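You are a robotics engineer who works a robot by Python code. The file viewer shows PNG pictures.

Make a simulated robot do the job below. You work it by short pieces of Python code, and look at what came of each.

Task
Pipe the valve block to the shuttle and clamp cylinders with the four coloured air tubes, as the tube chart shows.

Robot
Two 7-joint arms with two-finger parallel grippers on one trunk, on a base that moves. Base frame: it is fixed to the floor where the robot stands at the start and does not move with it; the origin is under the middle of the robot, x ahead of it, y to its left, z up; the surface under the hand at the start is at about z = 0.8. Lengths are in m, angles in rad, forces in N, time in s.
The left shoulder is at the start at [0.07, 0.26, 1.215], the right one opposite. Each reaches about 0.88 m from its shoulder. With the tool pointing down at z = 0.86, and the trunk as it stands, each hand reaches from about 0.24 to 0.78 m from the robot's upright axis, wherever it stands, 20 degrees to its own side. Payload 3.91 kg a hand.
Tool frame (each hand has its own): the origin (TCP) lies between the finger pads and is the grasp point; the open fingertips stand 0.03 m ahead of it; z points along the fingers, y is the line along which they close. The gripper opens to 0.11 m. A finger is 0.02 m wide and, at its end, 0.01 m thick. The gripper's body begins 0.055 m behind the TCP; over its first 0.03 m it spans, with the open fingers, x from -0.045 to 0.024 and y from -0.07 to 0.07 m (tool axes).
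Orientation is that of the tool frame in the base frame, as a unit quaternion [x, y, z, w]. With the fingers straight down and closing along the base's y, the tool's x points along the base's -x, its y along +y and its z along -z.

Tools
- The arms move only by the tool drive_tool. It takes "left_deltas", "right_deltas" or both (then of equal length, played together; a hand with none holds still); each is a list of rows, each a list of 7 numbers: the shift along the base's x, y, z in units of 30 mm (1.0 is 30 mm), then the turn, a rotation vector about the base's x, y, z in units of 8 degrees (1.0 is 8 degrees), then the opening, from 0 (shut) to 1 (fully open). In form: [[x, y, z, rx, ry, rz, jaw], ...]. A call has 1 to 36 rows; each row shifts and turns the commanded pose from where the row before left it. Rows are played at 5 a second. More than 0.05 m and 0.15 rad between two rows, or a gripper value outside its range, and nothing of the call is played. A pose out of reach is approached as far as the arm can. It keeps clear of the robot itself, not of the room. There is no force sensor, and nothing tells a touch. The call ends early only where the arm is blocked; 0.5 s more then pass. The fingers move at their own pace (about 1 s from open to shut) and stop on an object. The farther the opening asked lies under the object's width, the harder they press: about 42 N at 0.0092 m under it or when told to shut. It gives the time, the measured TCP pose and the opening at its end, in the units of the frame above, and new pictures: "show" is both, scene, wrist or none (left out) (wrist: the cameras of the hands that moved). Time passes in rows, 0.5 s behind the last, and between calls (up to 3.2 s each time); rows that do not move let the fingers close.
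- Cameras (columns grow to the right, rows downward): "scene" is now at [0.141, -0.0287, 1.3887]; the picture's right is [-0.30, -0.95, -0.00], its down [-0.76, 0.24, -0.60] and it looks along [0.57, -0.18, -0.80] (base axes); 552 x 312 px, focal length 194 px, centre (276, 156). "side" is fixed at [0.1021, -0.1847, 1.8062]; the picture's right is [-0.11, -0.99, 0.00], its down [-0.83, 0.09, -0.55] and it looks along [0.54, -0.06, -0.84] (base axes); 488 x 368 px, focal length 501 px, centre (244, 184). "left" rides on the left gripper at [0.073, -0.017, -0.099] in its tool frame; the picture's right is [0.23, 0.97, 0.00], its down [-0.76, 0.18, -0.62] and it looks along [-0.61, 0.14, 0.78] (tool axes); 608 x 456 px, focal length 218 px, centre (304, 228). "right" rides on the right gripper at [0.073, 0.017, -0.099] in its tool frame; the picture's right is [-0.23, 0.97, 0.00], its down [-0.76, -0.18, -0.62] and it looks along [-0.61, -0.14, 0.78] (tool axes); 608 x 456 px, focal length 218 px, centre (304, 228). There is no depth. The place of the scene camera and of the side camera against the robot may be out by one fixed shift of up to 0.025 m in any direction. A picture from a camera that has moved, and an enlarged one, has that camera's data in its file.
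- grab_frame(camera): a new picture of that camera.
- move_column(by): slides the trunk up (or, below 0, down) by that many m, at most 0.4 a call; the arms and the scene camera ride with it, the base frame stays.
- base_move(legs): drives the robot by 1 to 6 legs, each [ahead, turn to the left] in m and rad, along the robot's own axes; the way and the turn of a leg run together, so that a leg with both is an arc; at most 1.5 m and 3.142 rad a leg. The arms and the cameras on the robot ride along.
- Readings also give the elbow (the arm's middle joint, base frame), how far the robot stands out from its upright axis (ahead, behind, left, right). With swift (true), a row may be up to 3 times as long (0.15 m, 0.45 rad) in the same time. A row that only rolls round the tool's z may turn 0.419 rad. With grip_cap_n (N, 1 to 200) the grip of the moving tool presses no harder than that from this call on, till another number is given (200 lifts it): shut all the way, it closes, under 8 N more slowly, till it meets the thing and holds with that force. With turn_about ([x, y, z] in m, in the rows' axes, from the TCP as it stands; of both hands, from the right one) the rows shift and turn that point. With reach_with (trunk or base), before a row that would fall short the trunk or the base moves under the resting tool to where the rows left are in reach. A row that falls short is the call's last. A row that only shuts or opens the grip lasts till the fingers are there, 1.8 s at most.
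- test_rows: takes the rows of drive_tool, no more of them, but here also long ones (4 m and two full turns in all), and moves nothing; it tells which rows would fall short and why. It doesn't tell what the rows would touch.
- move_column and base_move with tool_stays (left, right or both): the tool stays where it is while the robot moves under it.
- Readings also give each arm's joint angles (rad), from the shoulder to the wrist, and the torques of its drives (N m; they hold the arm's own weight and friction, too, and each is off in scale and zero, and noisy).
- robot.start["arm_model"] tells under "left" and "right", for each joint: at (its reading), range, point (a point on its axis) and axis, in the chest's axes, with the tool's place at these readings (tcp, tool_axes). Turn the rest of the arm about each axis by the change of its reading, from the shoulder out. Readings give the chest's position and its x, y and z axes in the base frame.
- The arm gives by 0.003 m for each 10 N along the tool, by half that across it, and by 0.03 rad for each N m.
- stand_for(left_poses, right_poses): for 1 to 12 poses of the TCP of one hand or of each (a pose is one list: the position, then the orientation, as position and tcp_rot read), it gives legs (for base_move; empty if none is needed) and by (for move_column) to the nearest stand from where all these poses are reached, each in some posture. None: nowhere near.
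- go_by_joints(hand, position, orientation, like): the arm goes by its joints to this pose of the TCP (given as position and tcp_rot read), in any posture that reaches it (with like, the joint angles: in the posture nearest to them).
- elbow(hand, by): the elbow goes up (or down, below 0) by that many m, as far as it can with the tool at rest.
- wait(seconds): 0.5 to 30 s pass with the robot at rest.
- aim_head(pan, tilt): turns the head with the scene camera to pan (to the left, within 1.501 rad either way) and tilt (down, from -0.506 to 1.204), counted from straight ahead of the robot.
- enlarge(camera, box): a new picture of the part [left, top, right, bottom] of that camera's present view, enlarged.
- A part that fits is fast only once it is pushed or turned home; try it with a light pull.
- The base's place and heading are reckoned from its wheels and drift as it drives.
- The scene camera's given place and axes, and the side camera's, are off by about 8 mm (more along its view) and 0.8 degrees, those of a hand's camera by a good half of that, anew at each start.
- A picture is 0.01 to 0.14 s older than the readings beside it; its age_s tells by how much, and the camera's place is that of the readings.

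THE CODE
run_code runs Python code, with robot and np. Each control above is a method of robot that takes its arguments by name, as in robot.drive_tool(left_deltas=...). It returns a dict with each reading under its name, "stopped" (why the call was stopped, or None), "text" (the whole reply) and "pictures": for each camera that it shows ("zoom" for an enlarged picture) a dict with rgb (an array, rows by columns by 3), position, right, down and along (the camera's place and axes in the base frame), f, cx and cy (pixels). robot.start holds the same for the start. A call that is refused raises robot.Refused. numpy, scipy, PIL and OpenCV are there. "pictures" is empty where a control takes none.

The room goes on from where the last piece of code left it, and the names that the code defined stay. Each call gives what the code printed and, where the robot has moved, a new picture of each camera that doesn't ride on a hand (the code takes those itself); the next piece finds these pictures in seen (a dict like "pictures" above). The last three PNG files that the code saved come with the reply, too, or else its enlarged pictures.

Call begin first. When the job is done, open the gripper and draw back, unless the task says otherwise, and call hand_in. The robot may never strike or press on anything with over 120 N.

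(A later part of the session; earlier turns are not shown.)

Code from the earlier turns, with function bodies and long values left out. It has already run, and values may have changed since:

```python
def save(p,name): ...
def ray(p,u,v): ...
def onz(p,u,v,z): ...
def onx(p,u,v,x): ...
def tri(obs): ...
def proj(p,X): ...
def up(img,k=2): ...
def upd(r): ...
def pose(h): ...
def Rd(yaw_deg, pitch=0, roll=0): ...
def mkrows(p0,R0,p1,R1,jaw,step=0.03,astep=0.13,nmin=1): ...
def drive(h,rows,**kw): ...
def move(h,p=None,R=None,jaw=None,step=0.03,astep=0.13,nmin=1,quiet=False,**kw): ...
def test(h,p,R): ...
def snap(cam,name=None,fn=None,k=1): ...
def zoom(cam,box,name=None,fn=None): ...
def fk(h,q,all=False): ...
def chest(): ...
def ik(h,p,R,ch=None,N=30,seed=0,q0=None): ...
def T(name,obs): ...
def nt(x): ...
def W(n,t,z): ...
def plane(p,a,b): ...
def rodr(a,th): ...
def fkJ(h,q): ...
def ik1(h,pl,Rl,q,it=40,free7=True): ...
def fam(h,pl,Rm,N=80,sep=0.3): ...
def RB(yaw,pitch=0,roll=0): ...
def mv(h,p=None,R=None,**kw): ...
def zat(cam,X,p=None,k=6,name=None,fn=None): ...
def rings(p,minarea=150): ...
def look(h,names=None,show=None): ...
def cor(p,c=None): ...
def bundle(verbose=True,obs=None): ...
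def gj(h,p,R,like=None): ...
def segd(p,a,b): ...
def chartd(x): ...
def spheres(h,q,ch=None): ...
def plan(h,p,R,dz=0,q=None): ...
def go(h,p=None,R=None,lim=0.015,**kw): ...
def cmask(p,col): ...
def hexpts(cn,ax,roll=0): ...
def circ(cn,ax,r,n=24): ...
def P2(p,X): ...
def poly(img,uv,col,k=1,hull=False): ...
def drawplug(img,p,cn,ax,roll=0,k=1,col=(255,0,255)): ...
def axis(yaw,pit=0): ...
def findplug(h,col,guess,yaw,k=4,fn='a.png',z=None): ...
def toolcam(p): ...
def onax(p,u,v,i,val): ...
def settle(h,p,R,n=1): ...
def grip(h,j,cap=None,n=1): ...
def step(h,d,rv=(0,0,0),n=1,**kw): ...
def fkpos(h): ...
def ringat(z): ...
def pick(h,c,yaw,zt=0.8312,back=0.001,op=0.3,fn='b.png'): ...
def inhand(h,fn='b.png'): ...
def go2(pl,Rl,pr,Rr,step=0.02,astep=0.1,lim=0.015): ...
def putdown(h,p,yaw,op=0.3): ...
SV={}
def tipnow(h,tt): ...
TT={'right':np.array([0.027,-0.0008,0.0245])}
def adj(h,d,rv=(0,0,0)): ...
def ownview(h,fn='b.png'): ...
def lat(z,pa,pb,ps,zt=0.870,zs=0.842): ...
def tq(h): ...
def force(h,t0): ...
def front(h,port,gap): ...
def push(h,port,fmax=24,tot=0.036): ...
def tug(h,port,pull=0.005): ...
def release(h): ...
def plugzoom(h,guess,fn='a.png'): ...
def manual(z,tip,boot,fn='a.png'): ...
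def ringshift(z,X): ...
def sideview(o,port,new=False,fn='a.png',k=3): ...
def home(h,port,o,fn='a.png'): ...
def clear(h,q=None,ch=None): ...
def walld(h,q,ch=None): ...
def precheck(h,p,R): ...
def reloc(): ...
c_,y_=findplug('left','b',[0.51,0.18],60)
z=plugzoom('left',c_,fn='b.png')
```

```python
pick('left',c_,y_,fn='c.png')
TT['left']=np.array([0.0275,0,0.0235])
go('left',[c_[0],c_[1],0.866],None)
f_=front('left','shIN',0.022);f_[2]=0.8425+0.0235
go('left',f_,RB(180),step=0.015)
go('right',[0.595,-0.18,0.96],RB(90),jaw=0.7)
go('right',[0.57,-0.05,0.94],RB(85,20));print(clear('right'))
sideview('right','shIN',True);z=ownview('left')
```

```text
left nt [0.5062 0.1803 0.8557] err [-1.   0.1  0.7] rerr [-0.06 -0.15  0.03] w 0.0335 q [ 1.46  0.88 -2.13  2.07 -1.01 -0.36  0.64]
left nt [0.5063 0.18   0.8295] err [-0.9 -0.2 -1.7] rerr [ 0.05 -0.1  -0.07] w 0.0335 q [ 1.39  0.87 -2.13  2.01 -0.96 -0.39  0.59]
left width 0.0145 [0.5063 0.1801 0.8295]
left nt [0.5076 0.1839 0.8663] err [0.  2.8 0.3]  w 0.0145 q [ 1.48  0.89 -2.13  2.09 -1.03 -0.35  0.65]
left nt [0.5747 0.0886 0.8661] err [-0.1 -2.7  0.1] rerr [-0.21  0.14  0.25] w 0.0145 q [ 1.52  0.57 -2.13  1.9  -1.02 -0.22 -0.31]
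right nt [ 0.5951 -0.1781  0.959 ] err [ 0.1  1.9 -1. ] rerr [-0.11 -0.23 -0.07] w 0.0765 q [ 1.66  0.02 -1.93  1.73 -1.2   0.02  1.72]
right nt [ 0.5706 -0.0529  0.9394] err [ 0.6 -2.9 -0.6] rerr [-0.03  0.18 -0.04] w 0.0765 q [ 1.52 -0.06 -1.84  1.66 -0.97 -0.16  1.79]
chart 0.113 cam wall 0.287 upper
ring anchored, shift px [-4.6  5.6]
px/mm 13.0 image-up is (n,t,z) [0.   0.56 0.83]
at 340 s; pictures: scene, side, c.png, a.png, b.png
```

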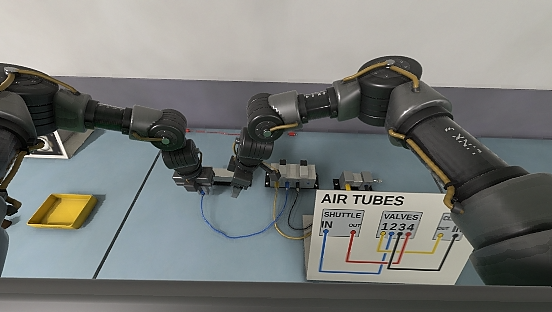

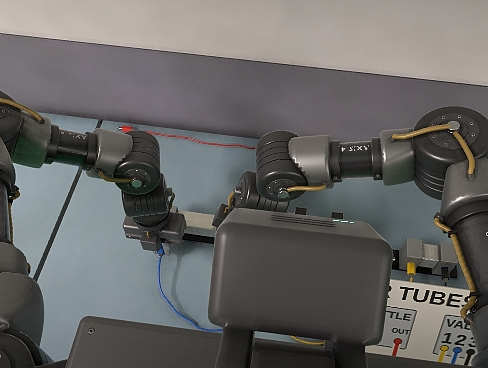

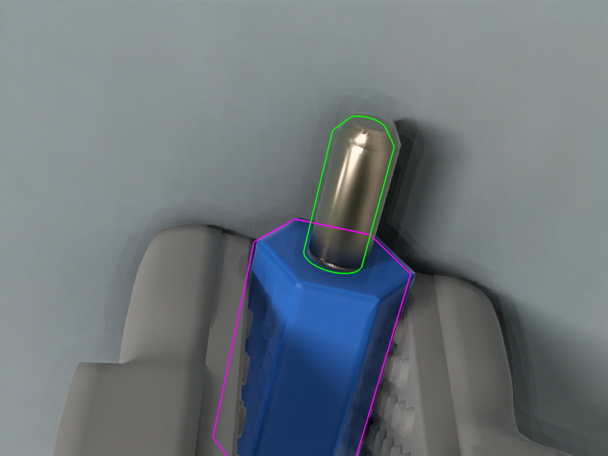

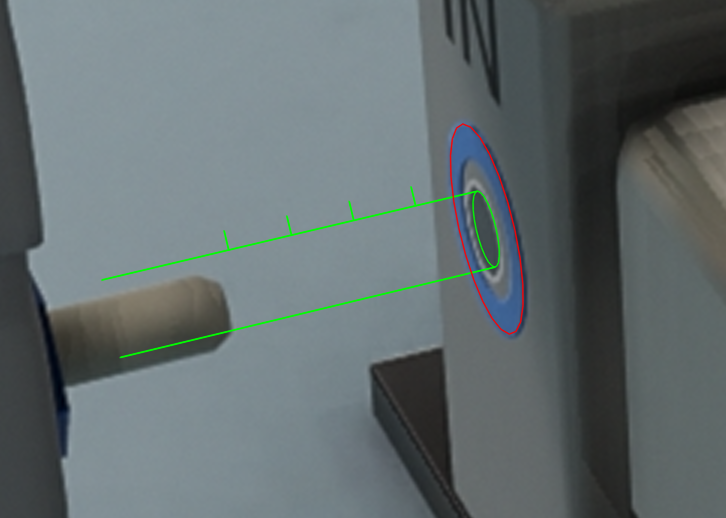

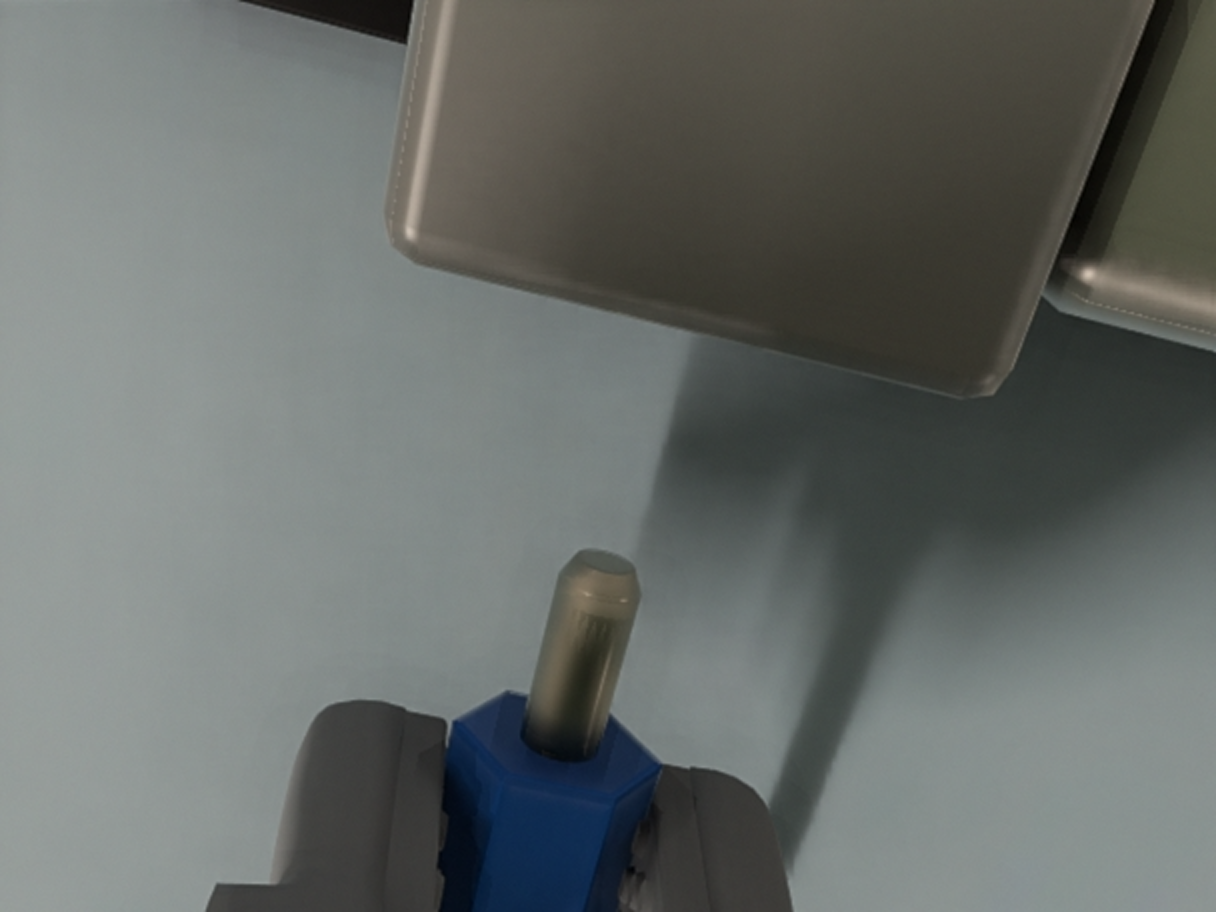

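```python
def lat(z,pa,pb,ps,zt=0.870,zs=0.842):
    a=nt(onz(z,pa[0]/2,pa[1]/2,zt));b=nt(onz(z,pb[0]/2,pb[1]/2,zt));s=nt(onz(z,ps[0]/2,ps[1]/2,zs));d=(s[1]-(a[1]+b[1])/2)*1000
    print('cap',a,b,'w',round(np.linalg.norm(a-b),4),'stem',s,'stem - centre mm %.1f'%d);return d
TT['left']=np.array([0.0258,0,0.0235])
dt=lat(z,(382,257),(1004,402),(602,563));pe=SV['pe'];dz=(-1.4-pe[1]*dt)/pe[2];print(dt,dz)
adj('left',[16,-dt,-dz]);sideview('right','shIN');z=ownview('left')
```

```text
cap [0.6231 0.107  0.87  ] [0.6234 0.0757 0.87  ] w 0.0313 stem [0.6005 0.0896 0.842 ] stem - centre mm -1.8
-1.80981553280056 -0.46749060361843514
tip [0.6184 0.0905 0.8414] w 0.0145
ring anchored, shift px [0.4 1.4]
px/mm 13.0 image-up is (n,t,z) [0.   0.56 0.83]
at 341 s; pictures: scene, side, a.png, b.png
```

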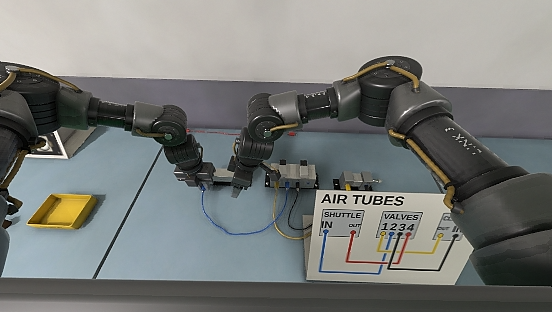

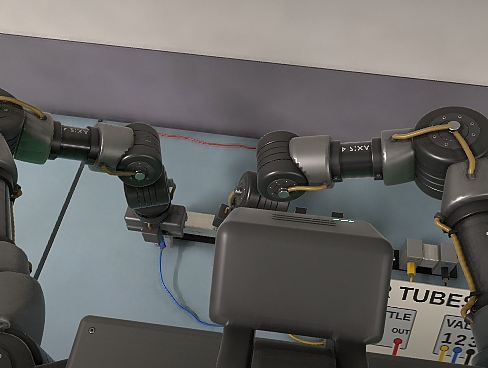

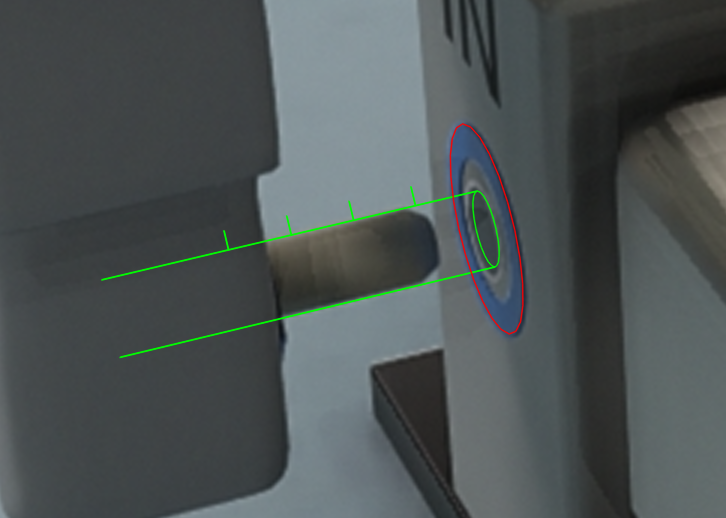

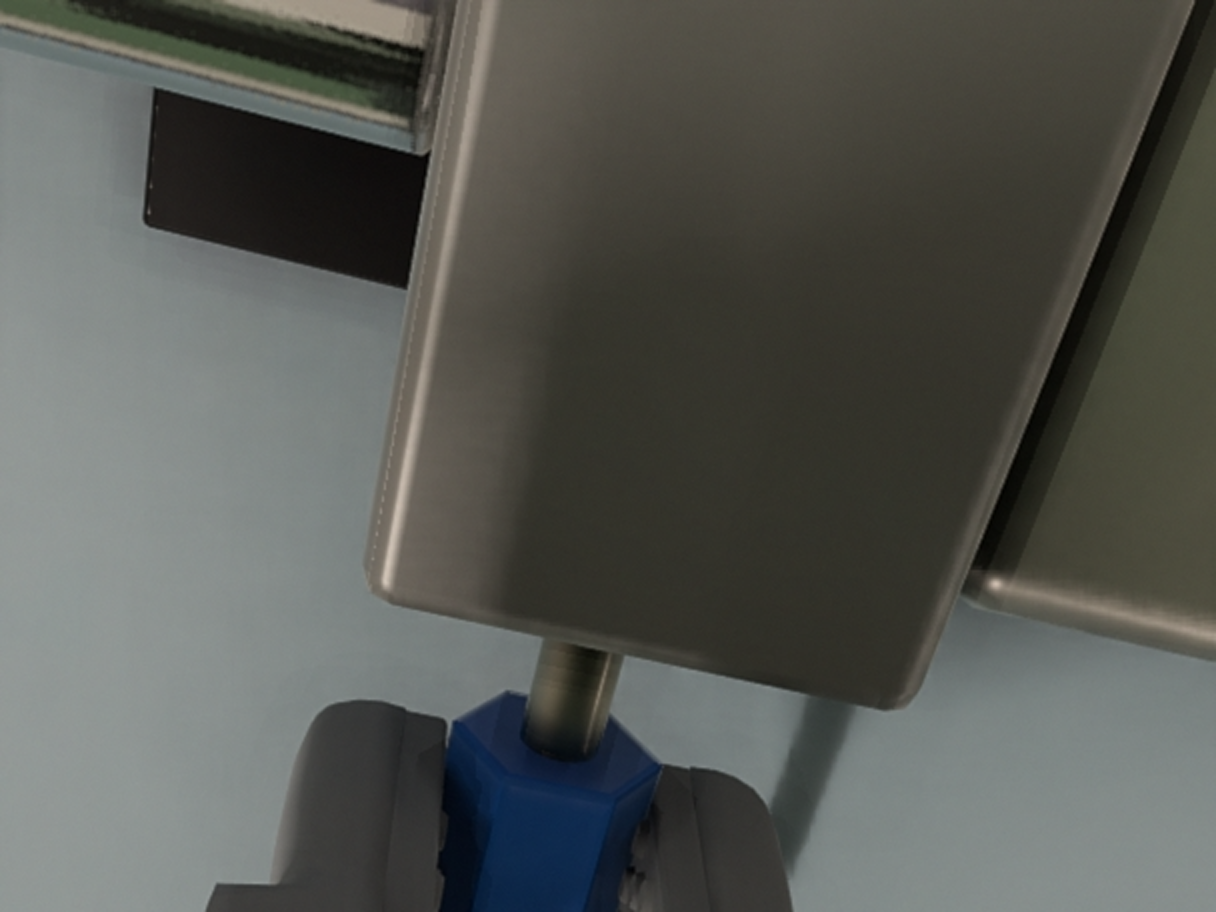

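```python
lat(z,(361,597),(912,716),(602,563))
home('left','shIN','right')
```

```text
cap [0.6234 0.106  0.87  ] [0.6234 0.0749 0.87  ] w 0.0311 stem [0.6175 0.0903 0.842 ] stem - centre mm -0.2
cmd 3 depth -3.1 lag 0.3 dt 1.7 dz 1.0 [ 1.  -1.6 -0.7] 0.0145
cmd 6 depth -0.7 lag 0.9 dt -1.0 dz 1.4 [ 1.1 -1.5 -0.2] 0.0145
cmd 9 depth 0.3 lag 2.9 dt 0.4 dz -0.2 [ 4.  -3.5  4.4] 0.0145
cmd 12 depth 2.5 lag 3.7 dt 0.8 dz -0.5 [ 7.3 -4.  -0.2] 0.0145
cmd 15 depth 5.6 lag 3.6 dt 1.2 dz 0.2 [ 6.9 -3.   2.9] 0.0145
cmd 18 depth 7.0 lag 5.2 dt 1.3 dz -0.4 [12.3 -4.  -0.3] 0.0145
cmd 21 depth 7.1 lag 8.1 dt 0.7 dz -0.1 [15.6 -3.2 -1.8] 0.0145
cmd 24 depth 11.4 lag 6.8 dt 1.0 dz -0.6 [16.1 -2.4  1.9] 0.0145
cmd 27 depth 12.7 lag 8.5 dt 0.3 dz 1.2 [19.9 -2.6  0.2] 0.0145
cmd 30 depth 12.6 lag 11.6 dt 0.4 dz 1.1 [28.  -1.   1.3] 0.0145
tug -11.6 depth 12.6 [-0.1 -5.4 -0. ]
tug -4.0 depth 11.7 [-14.9  -4.6   4.4]
tug 4.0 depth 11.4 [-5.  -2.4  1.5]
left width 0.0263 [0.609  0.0905 0.8655]
ring not seen, old anchor
px/mm 13.0 image-up is (n,t,z) [0.   0.56 0.83]
at 350 s; pictures: scene, side, a.png
```

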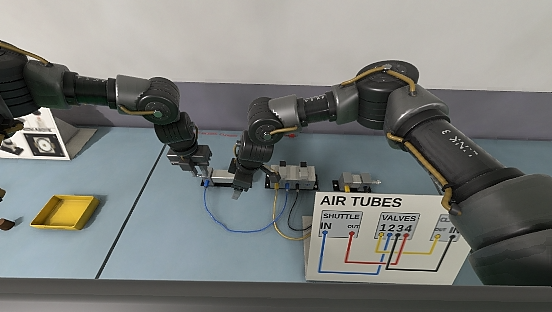

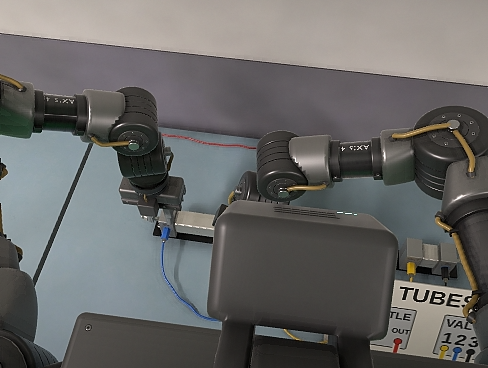

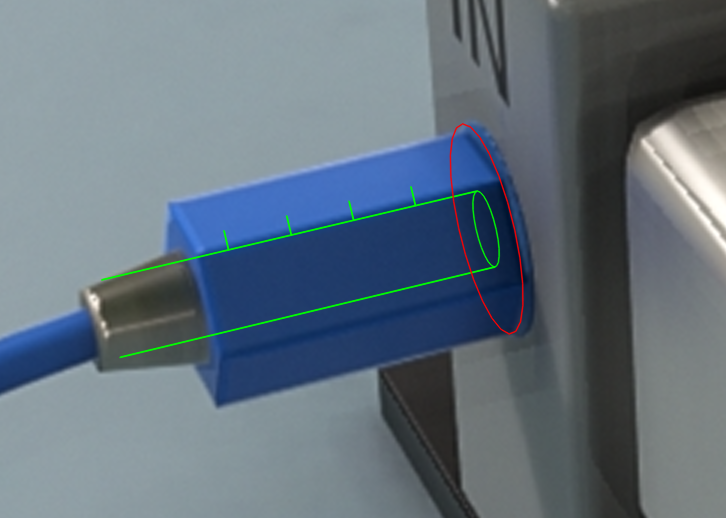

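```python
go('left',[0.62,0.12,0.97],RB(200))
go('left',[0.68,0.16,0.98],RB(270),jaw=0.45)
go('right',[0.59,-0.10,0.98],RB(90),jaw=0.45)
go('right',[0.68,-0.17,0.98],RB(90))
r=upd(robot.base_move(legs=[[0.09,0]]));print(r['robot x, y, heading'],nt(pose('left')[0]),nt(pose('right')[0]),clear('left'),clear('right'))
def trace(p,col='r',z=0.802):
    pc=cor(p);v,u=np.nonzero(cmask(p,col));return np.array([nt(onz(pc,a+.5,b+.5,z)) for a,b in zip(u,v)])
A=np.r_[trace(snap('left',fn='a.png')),trace(snap('right',fn='b.png'))]
for t in np.arange(-0.24,0.29,0.02):
    m=(np.abs(A[:,1]-t)<0.01)&(A[:,0]>0.8)
    if m.any(): print('%.2f %.4f'%(t,np.median(A[m,0])),end='; ')
```

```text
left nt [0.622  0.1212 0.9698] err [ 2.   1.2 -0.2] rerr [ 0.11  0.   -0.21] w 0.0263 q [ 1.7   0.66 -2.01  1.88 -1.2   0.   -0.05]
left nt [0.6789 0.1593 0.979 ] err [-1.1 -0.7 -1. ] rerr [-0.46  0.22  0.25] w 0.0494 q [ 1.68  0.66 -1.94  1.6  -1.26  0.08  0.92]
right nt [ 0.5887 -0.0991  0.9806] err [-1.3  0.9  0.6] rerr [-0.18 -0.14  0.25] w 0.0495 q [ 1.67 -0.18 -1.88  1.53 -1.25  0.11  1.73]
right nt [ 0.6803 -0.1706  0.9811] err [ 0.3 -0.6  1.1] rerr [-0.09 -0.07  0.09] w 0.0495 q [ 1.7  -0.04 -1.98  1.36 -1.19  0.21  1.43]
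[0.176, -0.2178, -0.244] [0.7726 0.1607 0.9808] [ 0.773  -0.1681  0.9799] chart 0.426 upper wall 0.098 body chart 0.167 upper wall 0.096 body
-0.24 0.9124; -0.22 0.9127; -0.20 0.9119; -0.18 0.9114; -0.16 0.9100; -0.14 0.9101; -0.12 0.9094; -0.10 0.9072; -0.08 0.9053; 0.06 0.8969; 0.08 0.8994; 0.10 0.9037; 0.12 0.9061; 0.14 0.9067; 0.16 0.9062; 0.18 0.9070; 0.20 0.9078; 0.22 0.9087; 0.24 0.9094; 0.26 0.9099; 0.28 0.9100;
at 358 s; pictures: scene, side, a.png, b.png
```

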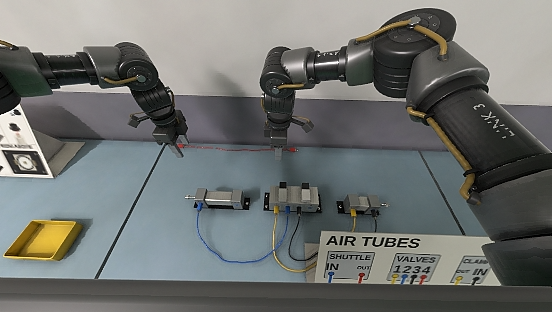

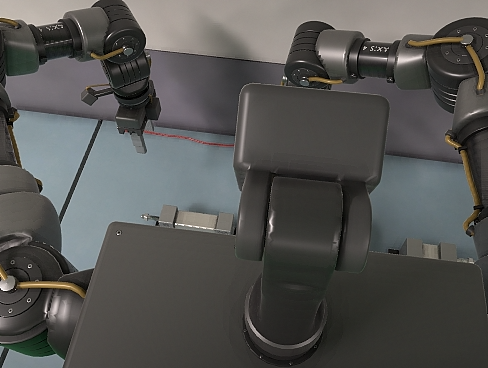

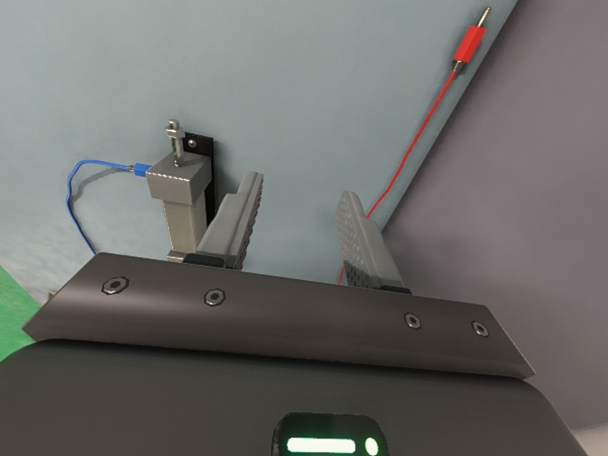

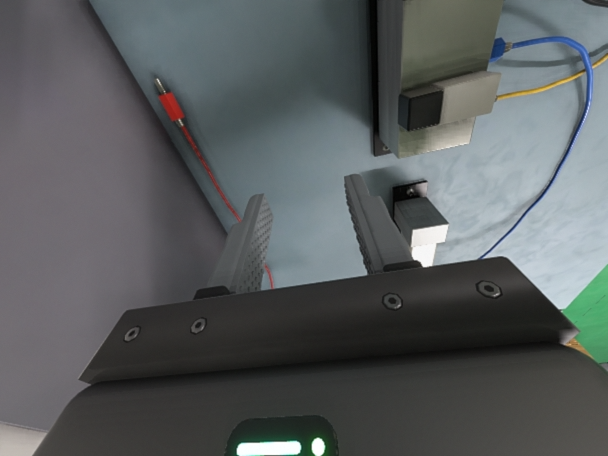

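```python
CN=np.array([-0.009,0,0.03])
def corner(h,c,pit,yaw=180,**kw):
    R=RB(yaw,pit);p=np.array(c)-nt(R.apply(CN));r=go(h,p,R,**kw)
    P_,R_=pose(h);print('   corner',nt(P_+R_.apply(CN)),'far',nt(P_+R_.apply([0.01,0,0.03])));return r
go('right',[0.76,-0.26,0.98],RB(90))
go('left',[0.77,0.10,0.97],RB(180),jaw=0.0)
corner('left',[0.84,0.07,0.90],-40)
corner('left',[0.90,0.07,0.83],-40)
go('right',[0.84,-0.16,0.92],RB(88,25),jaw=0.7)
p=cor(snap('right',fn='a.png',k=2));zat('right',W(0.915,0.07,0.815),p,fn='b.png');snap('left',fn='c.png')
```

```text
right nt [ 0.7594 -0.2592  0.9799] err [-0.6  0.8 -0.1] rerr [-0.02 -0.16  0.09] w 0.0495 q [ 1.71  0.21 -1.97  1.62 -1.2   0.12  1.43]
left nt [0.7711 0.0992 0.97  ] err [ 1.1 -0.8 -0. ] rerr [0.16 0.33 0.14] w 0.0003 q [ 1.77  0.49 -2.14  1.65 -1.09  0.14 -0.45]
left nt [0.8288 0.0711 0.9299] err [1.1 1.1 1.1] rerr [ 0.18 -0.15 -0.14] w 0.0003 q [ 1.6   0.52 -2.19  1.83 -0.67 -0.77 -0.48]
   corner [0.8412 0.0712 0.9012] far [0.8557 0.0711 0.9134]
left nt [0.8852 0.0719 0.8589] err [-2.4  1.9  0.1] rerr [-0.32 -0.34 -0.19] w 0.0003 q [ 1.41  0.46 -2.15  1.46 -0.45 -0.64 -0.75]
    chart 0.392 j6 wall 0.035 cam
   corner [0.8978 0.0718 0.8302] far [0.9123 0.0718 0.8425]
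right nt [ 0.8402 -0.162   0.9198] err [ 0.2 -2.  -0.2] rerr [0.31 0.26 0.03] w 0.0766 q [ 1.46  0.14 -1.88  1.13 -0.84  0.24  1.13]
    chart 0.131 upper wall 0.027 body
at 367 s; pictures: scene, side, a.png, b.png, c.png
```

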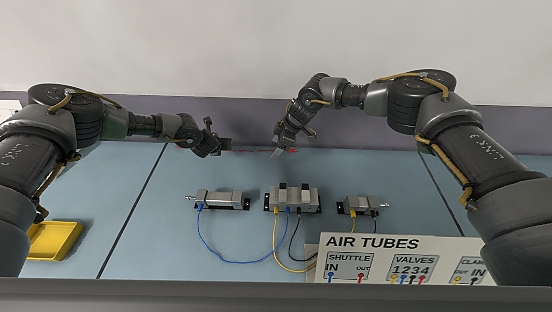

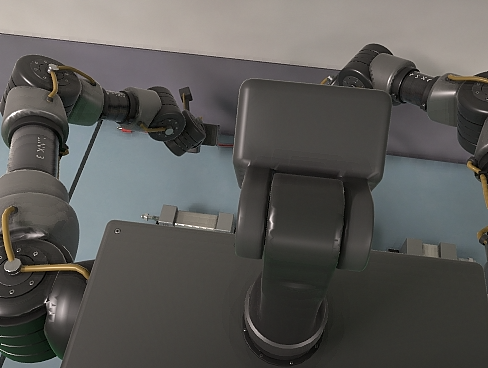

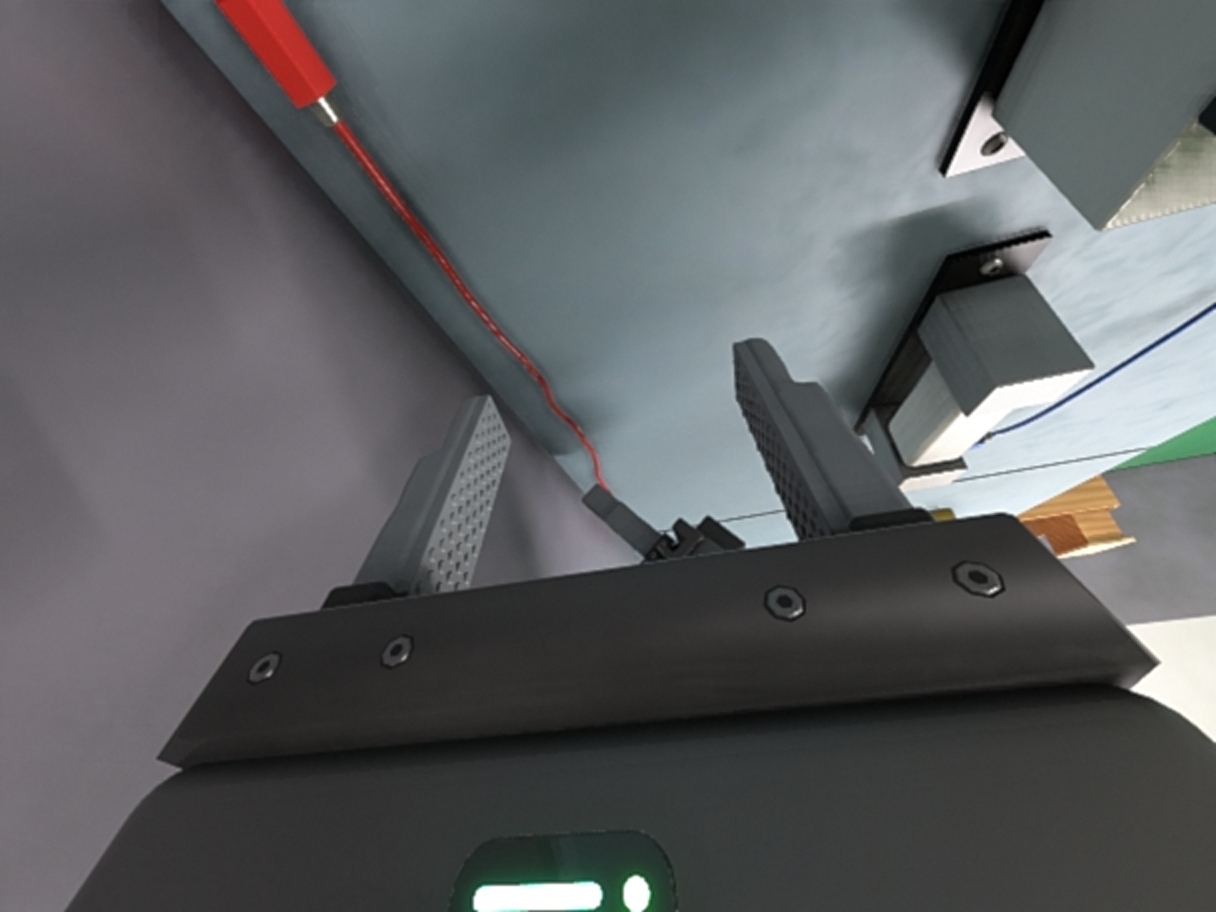

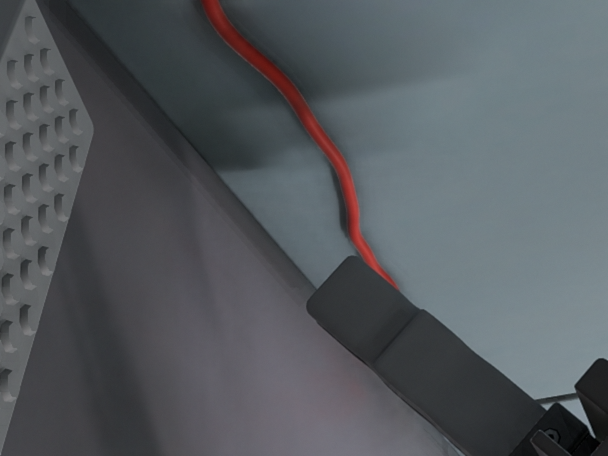

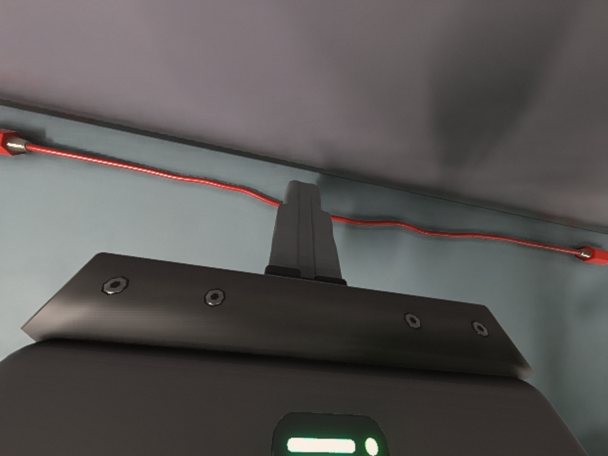

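```python
pc=cor(snap('left'));print(nt(onz(pc,270,202,.802)),nt(onz(pc,345,220,.802)),nt(onz(pc,320,174,.8)))
corner('left',[0.910,0.06,0.812],-40,step=0.01)
corner('left',[0.911,0.06,0.7995],-40,step=0.006)
zat('right',W(0.91,0.06,0.805),p,fn='a.png')
corner('left',[0.86,0.06,0.7995],-33,step=0.008)
zat('right',W(0.88,0.06,0.805),p,k=4,fn='b.png');snap('left',fn='c.png')
```

```text
[0.9023 0.0903 0.802 ] [0.8991 0.0268 0.802 ] [0.9334 0.0538 0.8   ]
left nt [0.899  0.0577 0.8405] err [ 1.4 -2.3 -0.3] rerr [-0.18  0.16 -0.04] w 0.0003 q [ 1.36  0.4  -2.14  1.35 -0.44 -0.6  -0.76]
    chart 0.387 upper wall 0.021 cam
   corner [0.9114 0.0576 0.8117] far [0.9259 0.0577 0.8239]
left nt [0.8986 0.0602 0.8295] err [0.  0.2 1.2] rerr [ 0.25 -0.16  0.01] w 0.0003 q [ 1.34  0.39 -2.15  1.32 -0.41 -0.6  -0.78]
    chart 0.384 upper wall 0.021 cam
   corner [0.9111 0.0604 0.8008] far [0.9256 0.0603 0.813 ]
left nt [0.8538 0.0597 0.8313] err [ 2.6 -0.3  1.7] rerr [-0.55 -0.58  0.2 ] w 0.0003 q [ 1.36  0.44 -2.11  1.47 -0.56 -0.61 -0.69]
    chart 0.376 j6 wall 0.052 cam
   corner [0.863  0.0596 0.8013] far [0.8788 0.0597 0.8119]
at 371 s; pictures: scene, side, a.png, b.png, c.png
```

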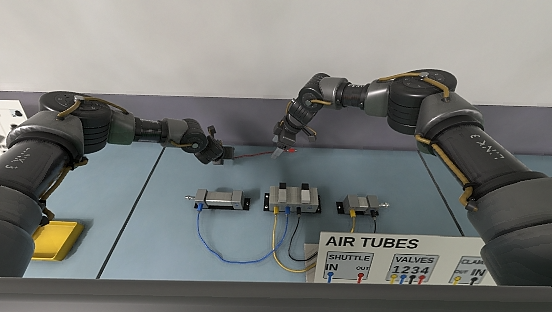

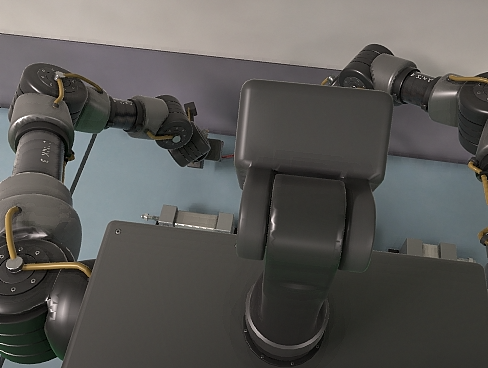

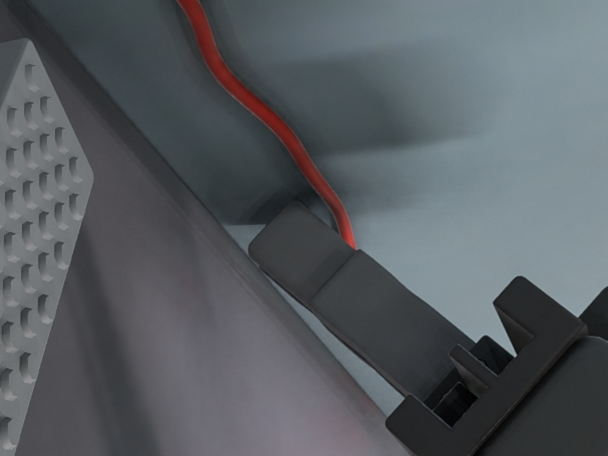

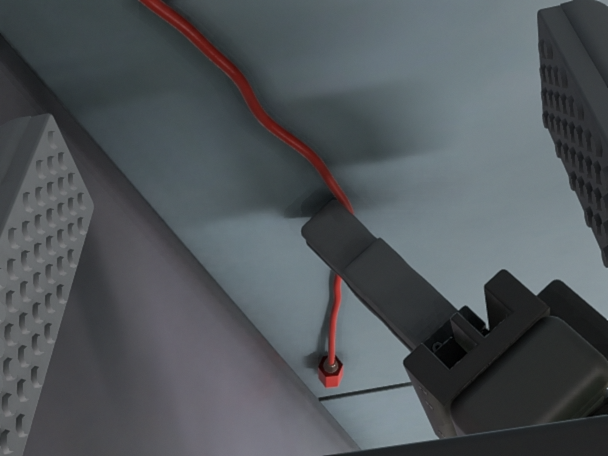

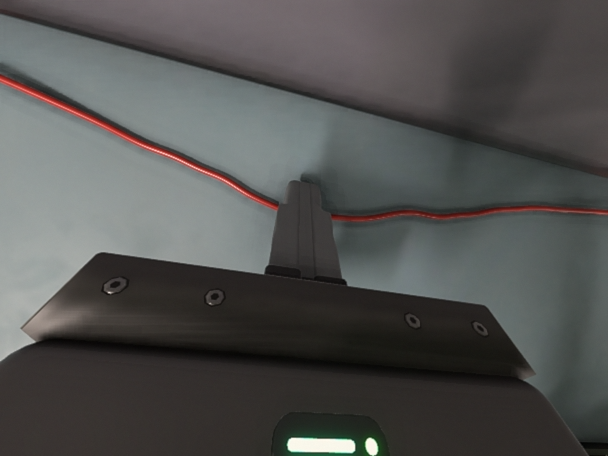

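```python
go('right',[0.80,-0.24,0.97],RB(90))
corner('left',[0.825,0.06,0.8003],-22,step=0.008)
corner('left',[0.835,0.06,0.815],-22,step=0.008)
corner('left',[0.82,0.06,0.92],-35)
def tracemap(hs):
    A=np.concatenate([trace(snap(h,fn=f)) for h,f in zip(hs,('a.png','b.png'))])
    for t in np.arange(-0.26,0.31,0.02):
        m=(np.abs(A[:,1]-t)<0.01)&(A[:,0]>0.72)
        if m.any(): print('%.2f %.4f (%d)'%(t,np.median(A[m,0]),m.sum()),end='; ')
tracemap(('left','right'))
```

```text
right nt [ 0.7987 -0.2415  0.9709] err [-1.3 -1.5  0.9] rerr [0.   0.   0.09] w 0.0766 q [ 1.66  0.12 -1.96  1.37 -1.21  0.16  1.28]
    chart 0.166 upper wall 0.068 body
left nt [0.8233 0.061  0.8315] err [1.2 1.  0. ] rerr [ 0.11 -0.23  0.01] w 0.0003 q [ 1.39  0.43 -2.07  1.48 -0.78 -0.44 -0.6 ]
   corner [0.8263 0.0611 0.8003] far [0.8439 0.0611 0.8075]
left nt [0.8276 0.0589 0.8414] err [-4.5 -1.1 -4.8] rerr [-0.06  0.84 -0.17] w 0.0003 q [ 1.41  0.43 -2.05  1.47 -0.8  -0.4  -0.6 ]
   corner [0.8301 0.0587 0.8102] far [0.8478 0.0587 0.817 ]
left nt [0.8122 0.0597 0.9493] err [ 2.  -0.3 -0.4] rerr [ 0.13  0.09 -0.08] w 0.0003 q [ 1.57  0.55 -2.    1.87 -0.94 -0.7  -0.4 ]
   corner [0.8219 0.0598 0.9195] far [0.8375 0.0597 0.9304]
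-0.24 0.9097 (54); -0.22 0.9092 (272); -0.20 0.9090 (106); -0.18 0.8975 (40); -0.16 0.8907 (33); -0.14 0.8832 (24); -0.12 0.8766 (23); -0.10 0.8681 (27); -0.08 0.8583 (29); -0.06 0.8481 (30); -0.04 0.8411 (28); -0.02 0.8378 (30); -0.00 0.8294 (34); 0.02 0.8257 (2); 0.08 0.8247 (36); 0.10 0.8320 (21); 0.12 0.8403 (26); 0.14 0.8487 (15); 0.16 0.8569 (23); 0.18 0.8670 (32); 0.20 0.8769 (33); 0.22 0.8872 (46); 0.24 0.8957 (69); 0.26 0.9048 (327); 0.28 0.9089 (46);
at 376 s; pictures: scene, side, a.png, b.png
```

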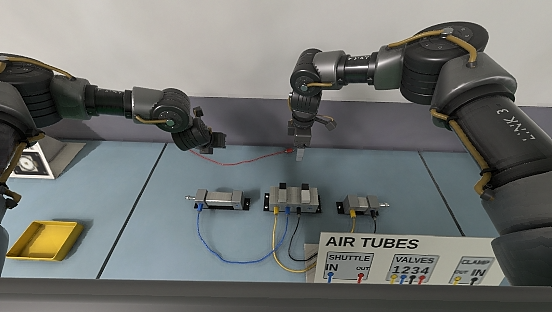

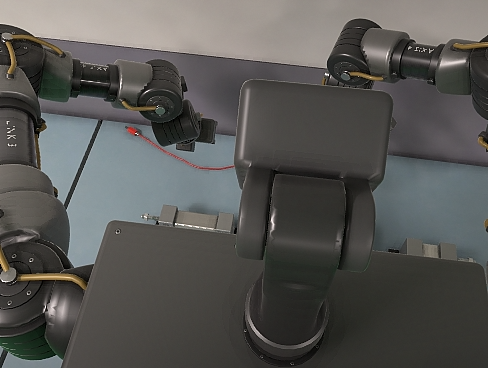

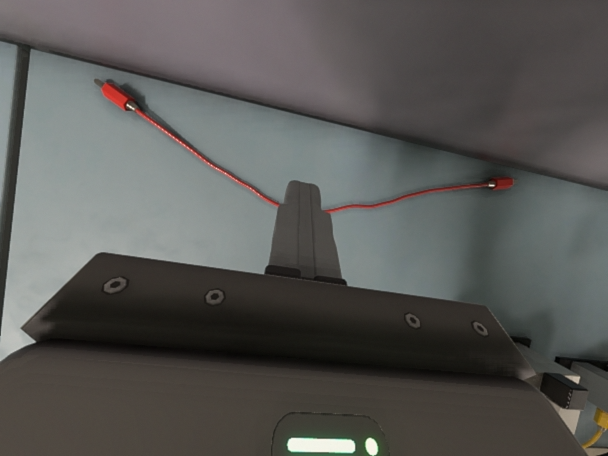

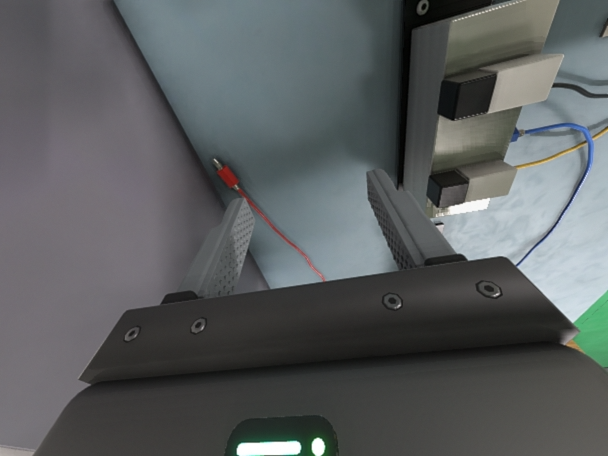

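```python
corner('left',[0.89,0.232,0.86],-40)
corner('left',[0.910,0.232,0.82],-40,step=0.01)
corner('left',[0.911,0.232,0.8003],-40,step=0.006)
snap('left',fn='a.png')
corner('left',[0.86,0.232,0.8003],-33,step=0.008)
snap('left',fn='b.png')
```

```text
left nt [0.8766 0.2335 0.8886] err [-1.   1.5 -0.2] rerr [ 0.04 -0.13 -0.07] w 0.0003 q [ 1.41  0.82 -2.06  1.49 -0.35 -0.46 -1.08]
    chart 0.432 upper wall 0.042 cam
   corner [0.8891 0.2335 0.8599] far [0.9036 0.2335 0.8721]
left nt [0.8963 0.232  0.8488] err [-1.3  0.   0. ] rerr [ 0.05 -0.02 -0.07] w 0.0003 q [ 1.32  0.74 -2.06  1.31 -0.28 -0.39 -1.11]
    chart 0.421 upper wall 0.022 cam
   corner [0.9087 0.232  0.82  ] far [0.9233 0.232  0.8323]
left nt [0.8997 0.2299 0.8304] err [ 1.1 -2.1  1.3] rerr [ 0.05 -0.02 -0.07] w 0.0003 q [ 1.28  0.7  -2.06  1.25 -0.25 -0.37 -1.12]
    chart 0.416 upper wall 0.020 cam
   corner [0.9121 0.2299 0.8016] far [0.9266 0.2299 0.8139]
left nt [0.8529 0.2324 0.8309] err [1.7 0.4 0.5] rerr [-0.03 -0.03  0.33] w 0.0003 q [ 1.32  0.78 -2.05  1.4  -0.39 -0.39 -1.07]
    chart 0.425 upper wall 0.051 cam
   corner [0.8617 0.2324 0.8008] far [0.8777 0.2325 0.8112]
at 383 s; pictures: scene, side, a.png, b.png
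```

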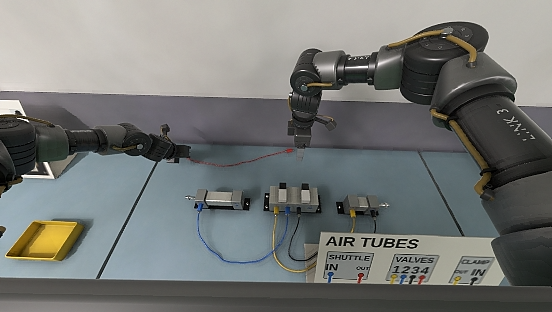

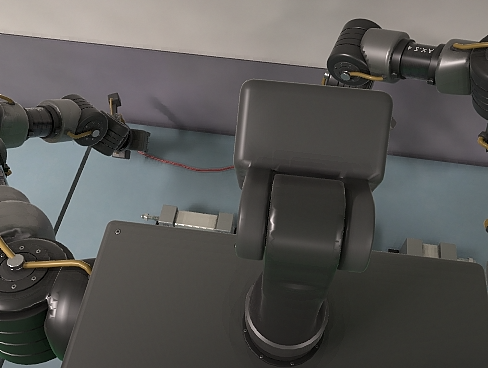

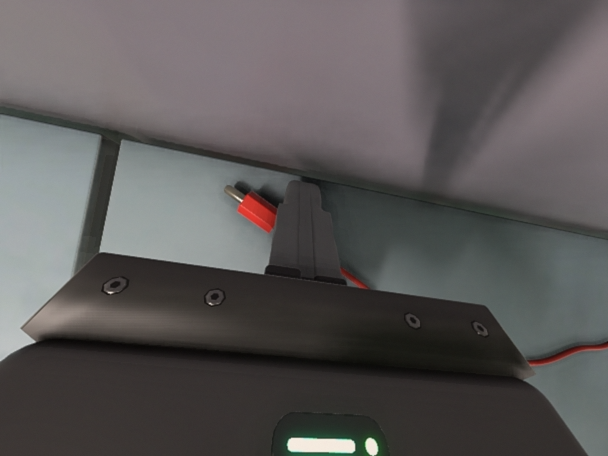

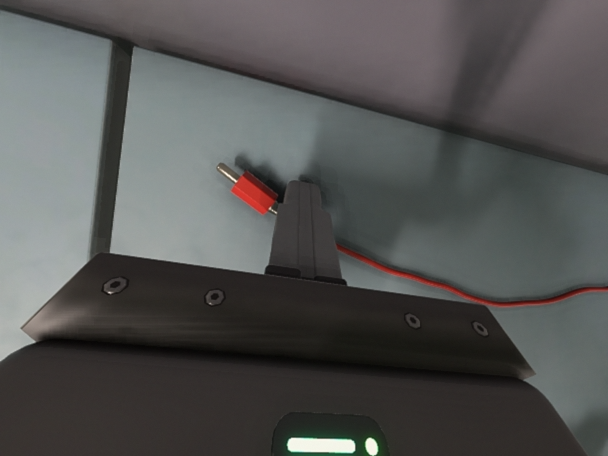

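```python
corner('left',[0.81,0.232,0.8005],-22,step=0.008)
corner('left',[0.822,0.232,0.82],-22,step=0.008)
go('left',[0.80,0.26,0.93],RB(200))
go('left',[0.80,0.26,0.93],RB(245),jaw=0.45)
go('right',[0.77,-0.22,0.98],RB(180),jaw=0.0)
corner('right',[0.85,-0.20,0.92],-40)
corner('right',[0.89,-0.185,0.86],-40)
p=snap('right',fn='b.png',k=2);A=trace(p)
for t in np.arange(-0.25,-0.12,0.01):
    m=(np.abs(A[:,1]-t)<0.005)&(A[:,0]>0.72)
    if m.any(): print('%.2f %.4f (%d)'%(t,np.median(A[m,0]),m.sum()),end='; ')
snap('left',fn='a.png')
```

```text
left nt [0.8073 0.2327 0.8328] err [0.2 0.7 1.1] rerr [0.23 0.12 0.26] w 0.0003 q [ 1.36  0.8  -2.04  1.48 -0.63 -0.32 -0.97]
   corner [0.8101 0.2328 0.8016] far [0.8278 0.2329 0.8087]
left nt [0.8185 0.2324 0.8487] err [-0.6  0.4 -2.5] rerr [-0.14  0.26 -0.18] w 0.0003 q [ 1.4   0.8  -2.03  1.47 -0.67 -0.28 -0.97]
   corner [0.8213 0.2323 0.8175] far [0.8389 0.2323 0.8246]
left nt [0.8001 0.2581 0.9322] err [ 0.1 -1.9  2.2] rerr [ 0.02 -0.46  0.13] w 0.0003 q [ 1.57  0.73 -1.96  1.29 -1.19  0.1  -0.66]
    chart 0.428 upper wall 0.043 cam
left nt [0.7992 0.26   0.9285] err [-0.8  0.  -1.5] rerr [-0.05  0.1  -0.15] w 0.0488 q [ 1.54  0.73 -1.9   1.26 -1.23  0.08  0.09]
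right nt [ 0.7705 -0.2197  0.9794] err [ 0.5  0.3 -0.6] rerr [-0.02 -0.11  0.03] w 0.0002 q [ 1.8   0.04 -2.18  1.53 -0.98  0.25 -0.06]
right nt [ 0.8388 -0.2012  0.9499] err [ 1.2 -1.2  1.1] rerr [-0.05  0.36 -0.01] w 0.0002 q [ 1.69 -0.02 -2.2   1.62 -1.   -0.6   0.1 ]
   corner [ 0.851  -0.2013  0.9211] far [ 0.8656 -0.2013  0.9332]
right nt [ 0.8768 -0.1842  0.8868] err [-0.9  0.8 -2. ] rerr [-0.27  0.02 -0.19] w 0.0002 q [ 1.5  -0.05 -2.18  1.32 -0.86 -0.61 -0.17]
    chart 0.123 upper wall 0.044 cam
   corner [ 0.8892 -0.1843  0.858 ] far [ 0.9037 -0.1843  0.8703]
-0.23 0.9112 (78); -0.22 0.9105 (184); -0.21 0.9079 (176); -0.20 0.9104 (15); -0.19 0.9035 (8); -0.14 0.8854 (23); -0.13 0.8827 (30);
at 394 s; pictures: scene, side, b.png, a.png
```

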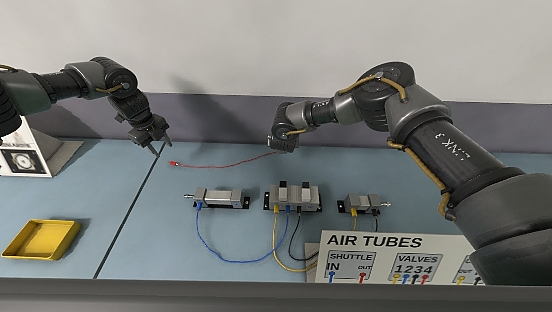

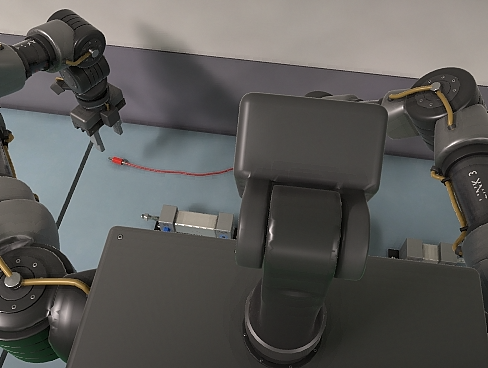

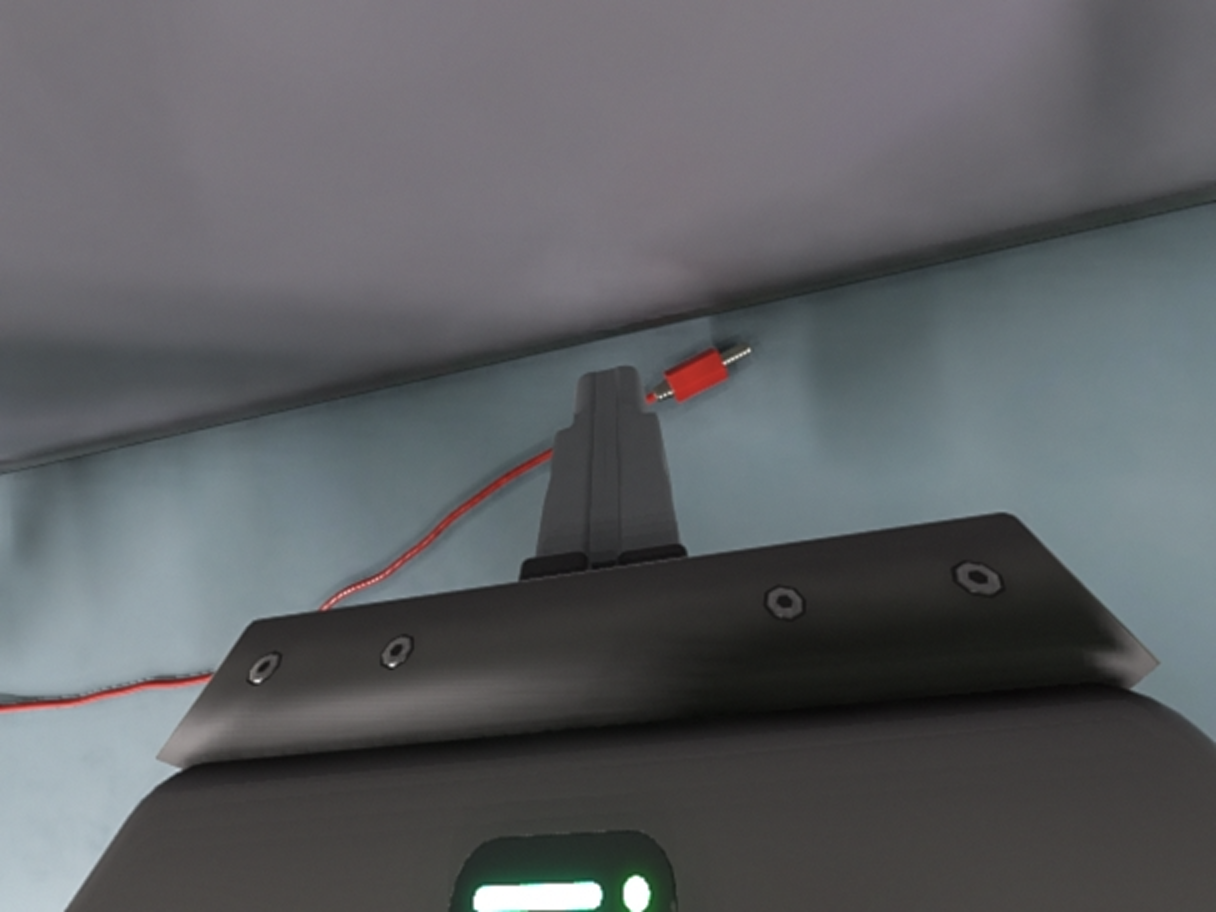

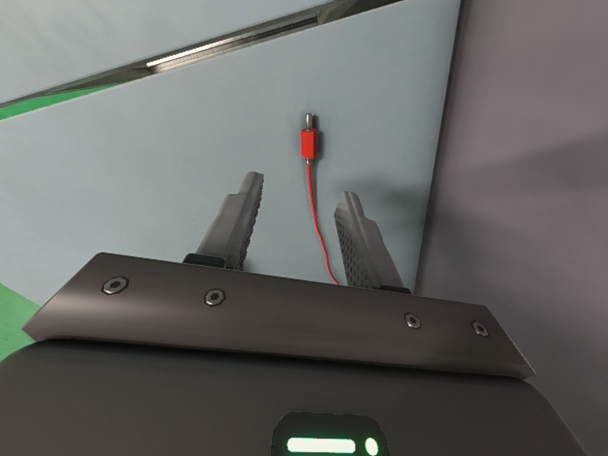

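```python
corner('right',[0.912,-0.183,0.82],-40,step=0.01)
corner('right',[0.914,-0.183,0.8003],-40,step=0.006)
snap('right',fn='a.png')
corner('right',[0.865,-0.183,0.8003],-32,step=0.008)
snap('right',fn='b.png')
corner('right',[0.815,-0.183,0.8005],-15,step=0.008)
snap('right',fn='c.png')
```

```text
right nt [ 0.9006 -0.1834  0.8488] err [ 1.  -0.4  0. ] rerr [ 0.22 -0.15 -0.24] w 0.0002 q [ 1.39 -0.06 -2.18  1.1  -0.73 -0.58 -0.35]
    chart 0.109 upper wall 0.019 cam
   corner [ 0.913  -0.1833  0.8201] far [ 0.9276 -0.1834  0.8323]
right nt [ 0.901  -0.1831  0.8293] err [-0.6 -0.1  0.2] rerr [ 0.28 -0.16  0.26] w 0.0002 q [ 1.34 -0.07 -2.18  1.04 -0.68 -0.58 -0.41]
    chart 0.097 upper wall 0.017 cam
   corner [ 0.9134 -0.1829  0.8006] far [ 0.928  -0.1829  0.8128]
right nt [ 0.8575 -0.1835  0.8301] err [ 0.8 -0.5 -0.4] rerr [-0.29  0.18  0.04] w 0.0002 q [ 1.36 -0.04 -2.1   1.17 -0.85 -0.54 -0.33]
    chart 0.103 upper wall 0.043 cam
   corner [ 0.8657 -0.1837  0.7999] far [ 0.8819 -0.1836  0.8099]
right nt [ 0.8141 -0.1836  0.8319] err [-1.8 -0.6  0.1] rerr [ 0.21 -0.21  0.17] w 0.0002 q [ 1.37 -0.02 -2.    1.16 -1.01 -0.27 -0.34]
   corner [ 0.8133 -0.1834  0.8006] far [ 0.8316 -0.1834  0.8056]
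at 400 s; pictures: scene, side, a.png, b.png, c.png
```

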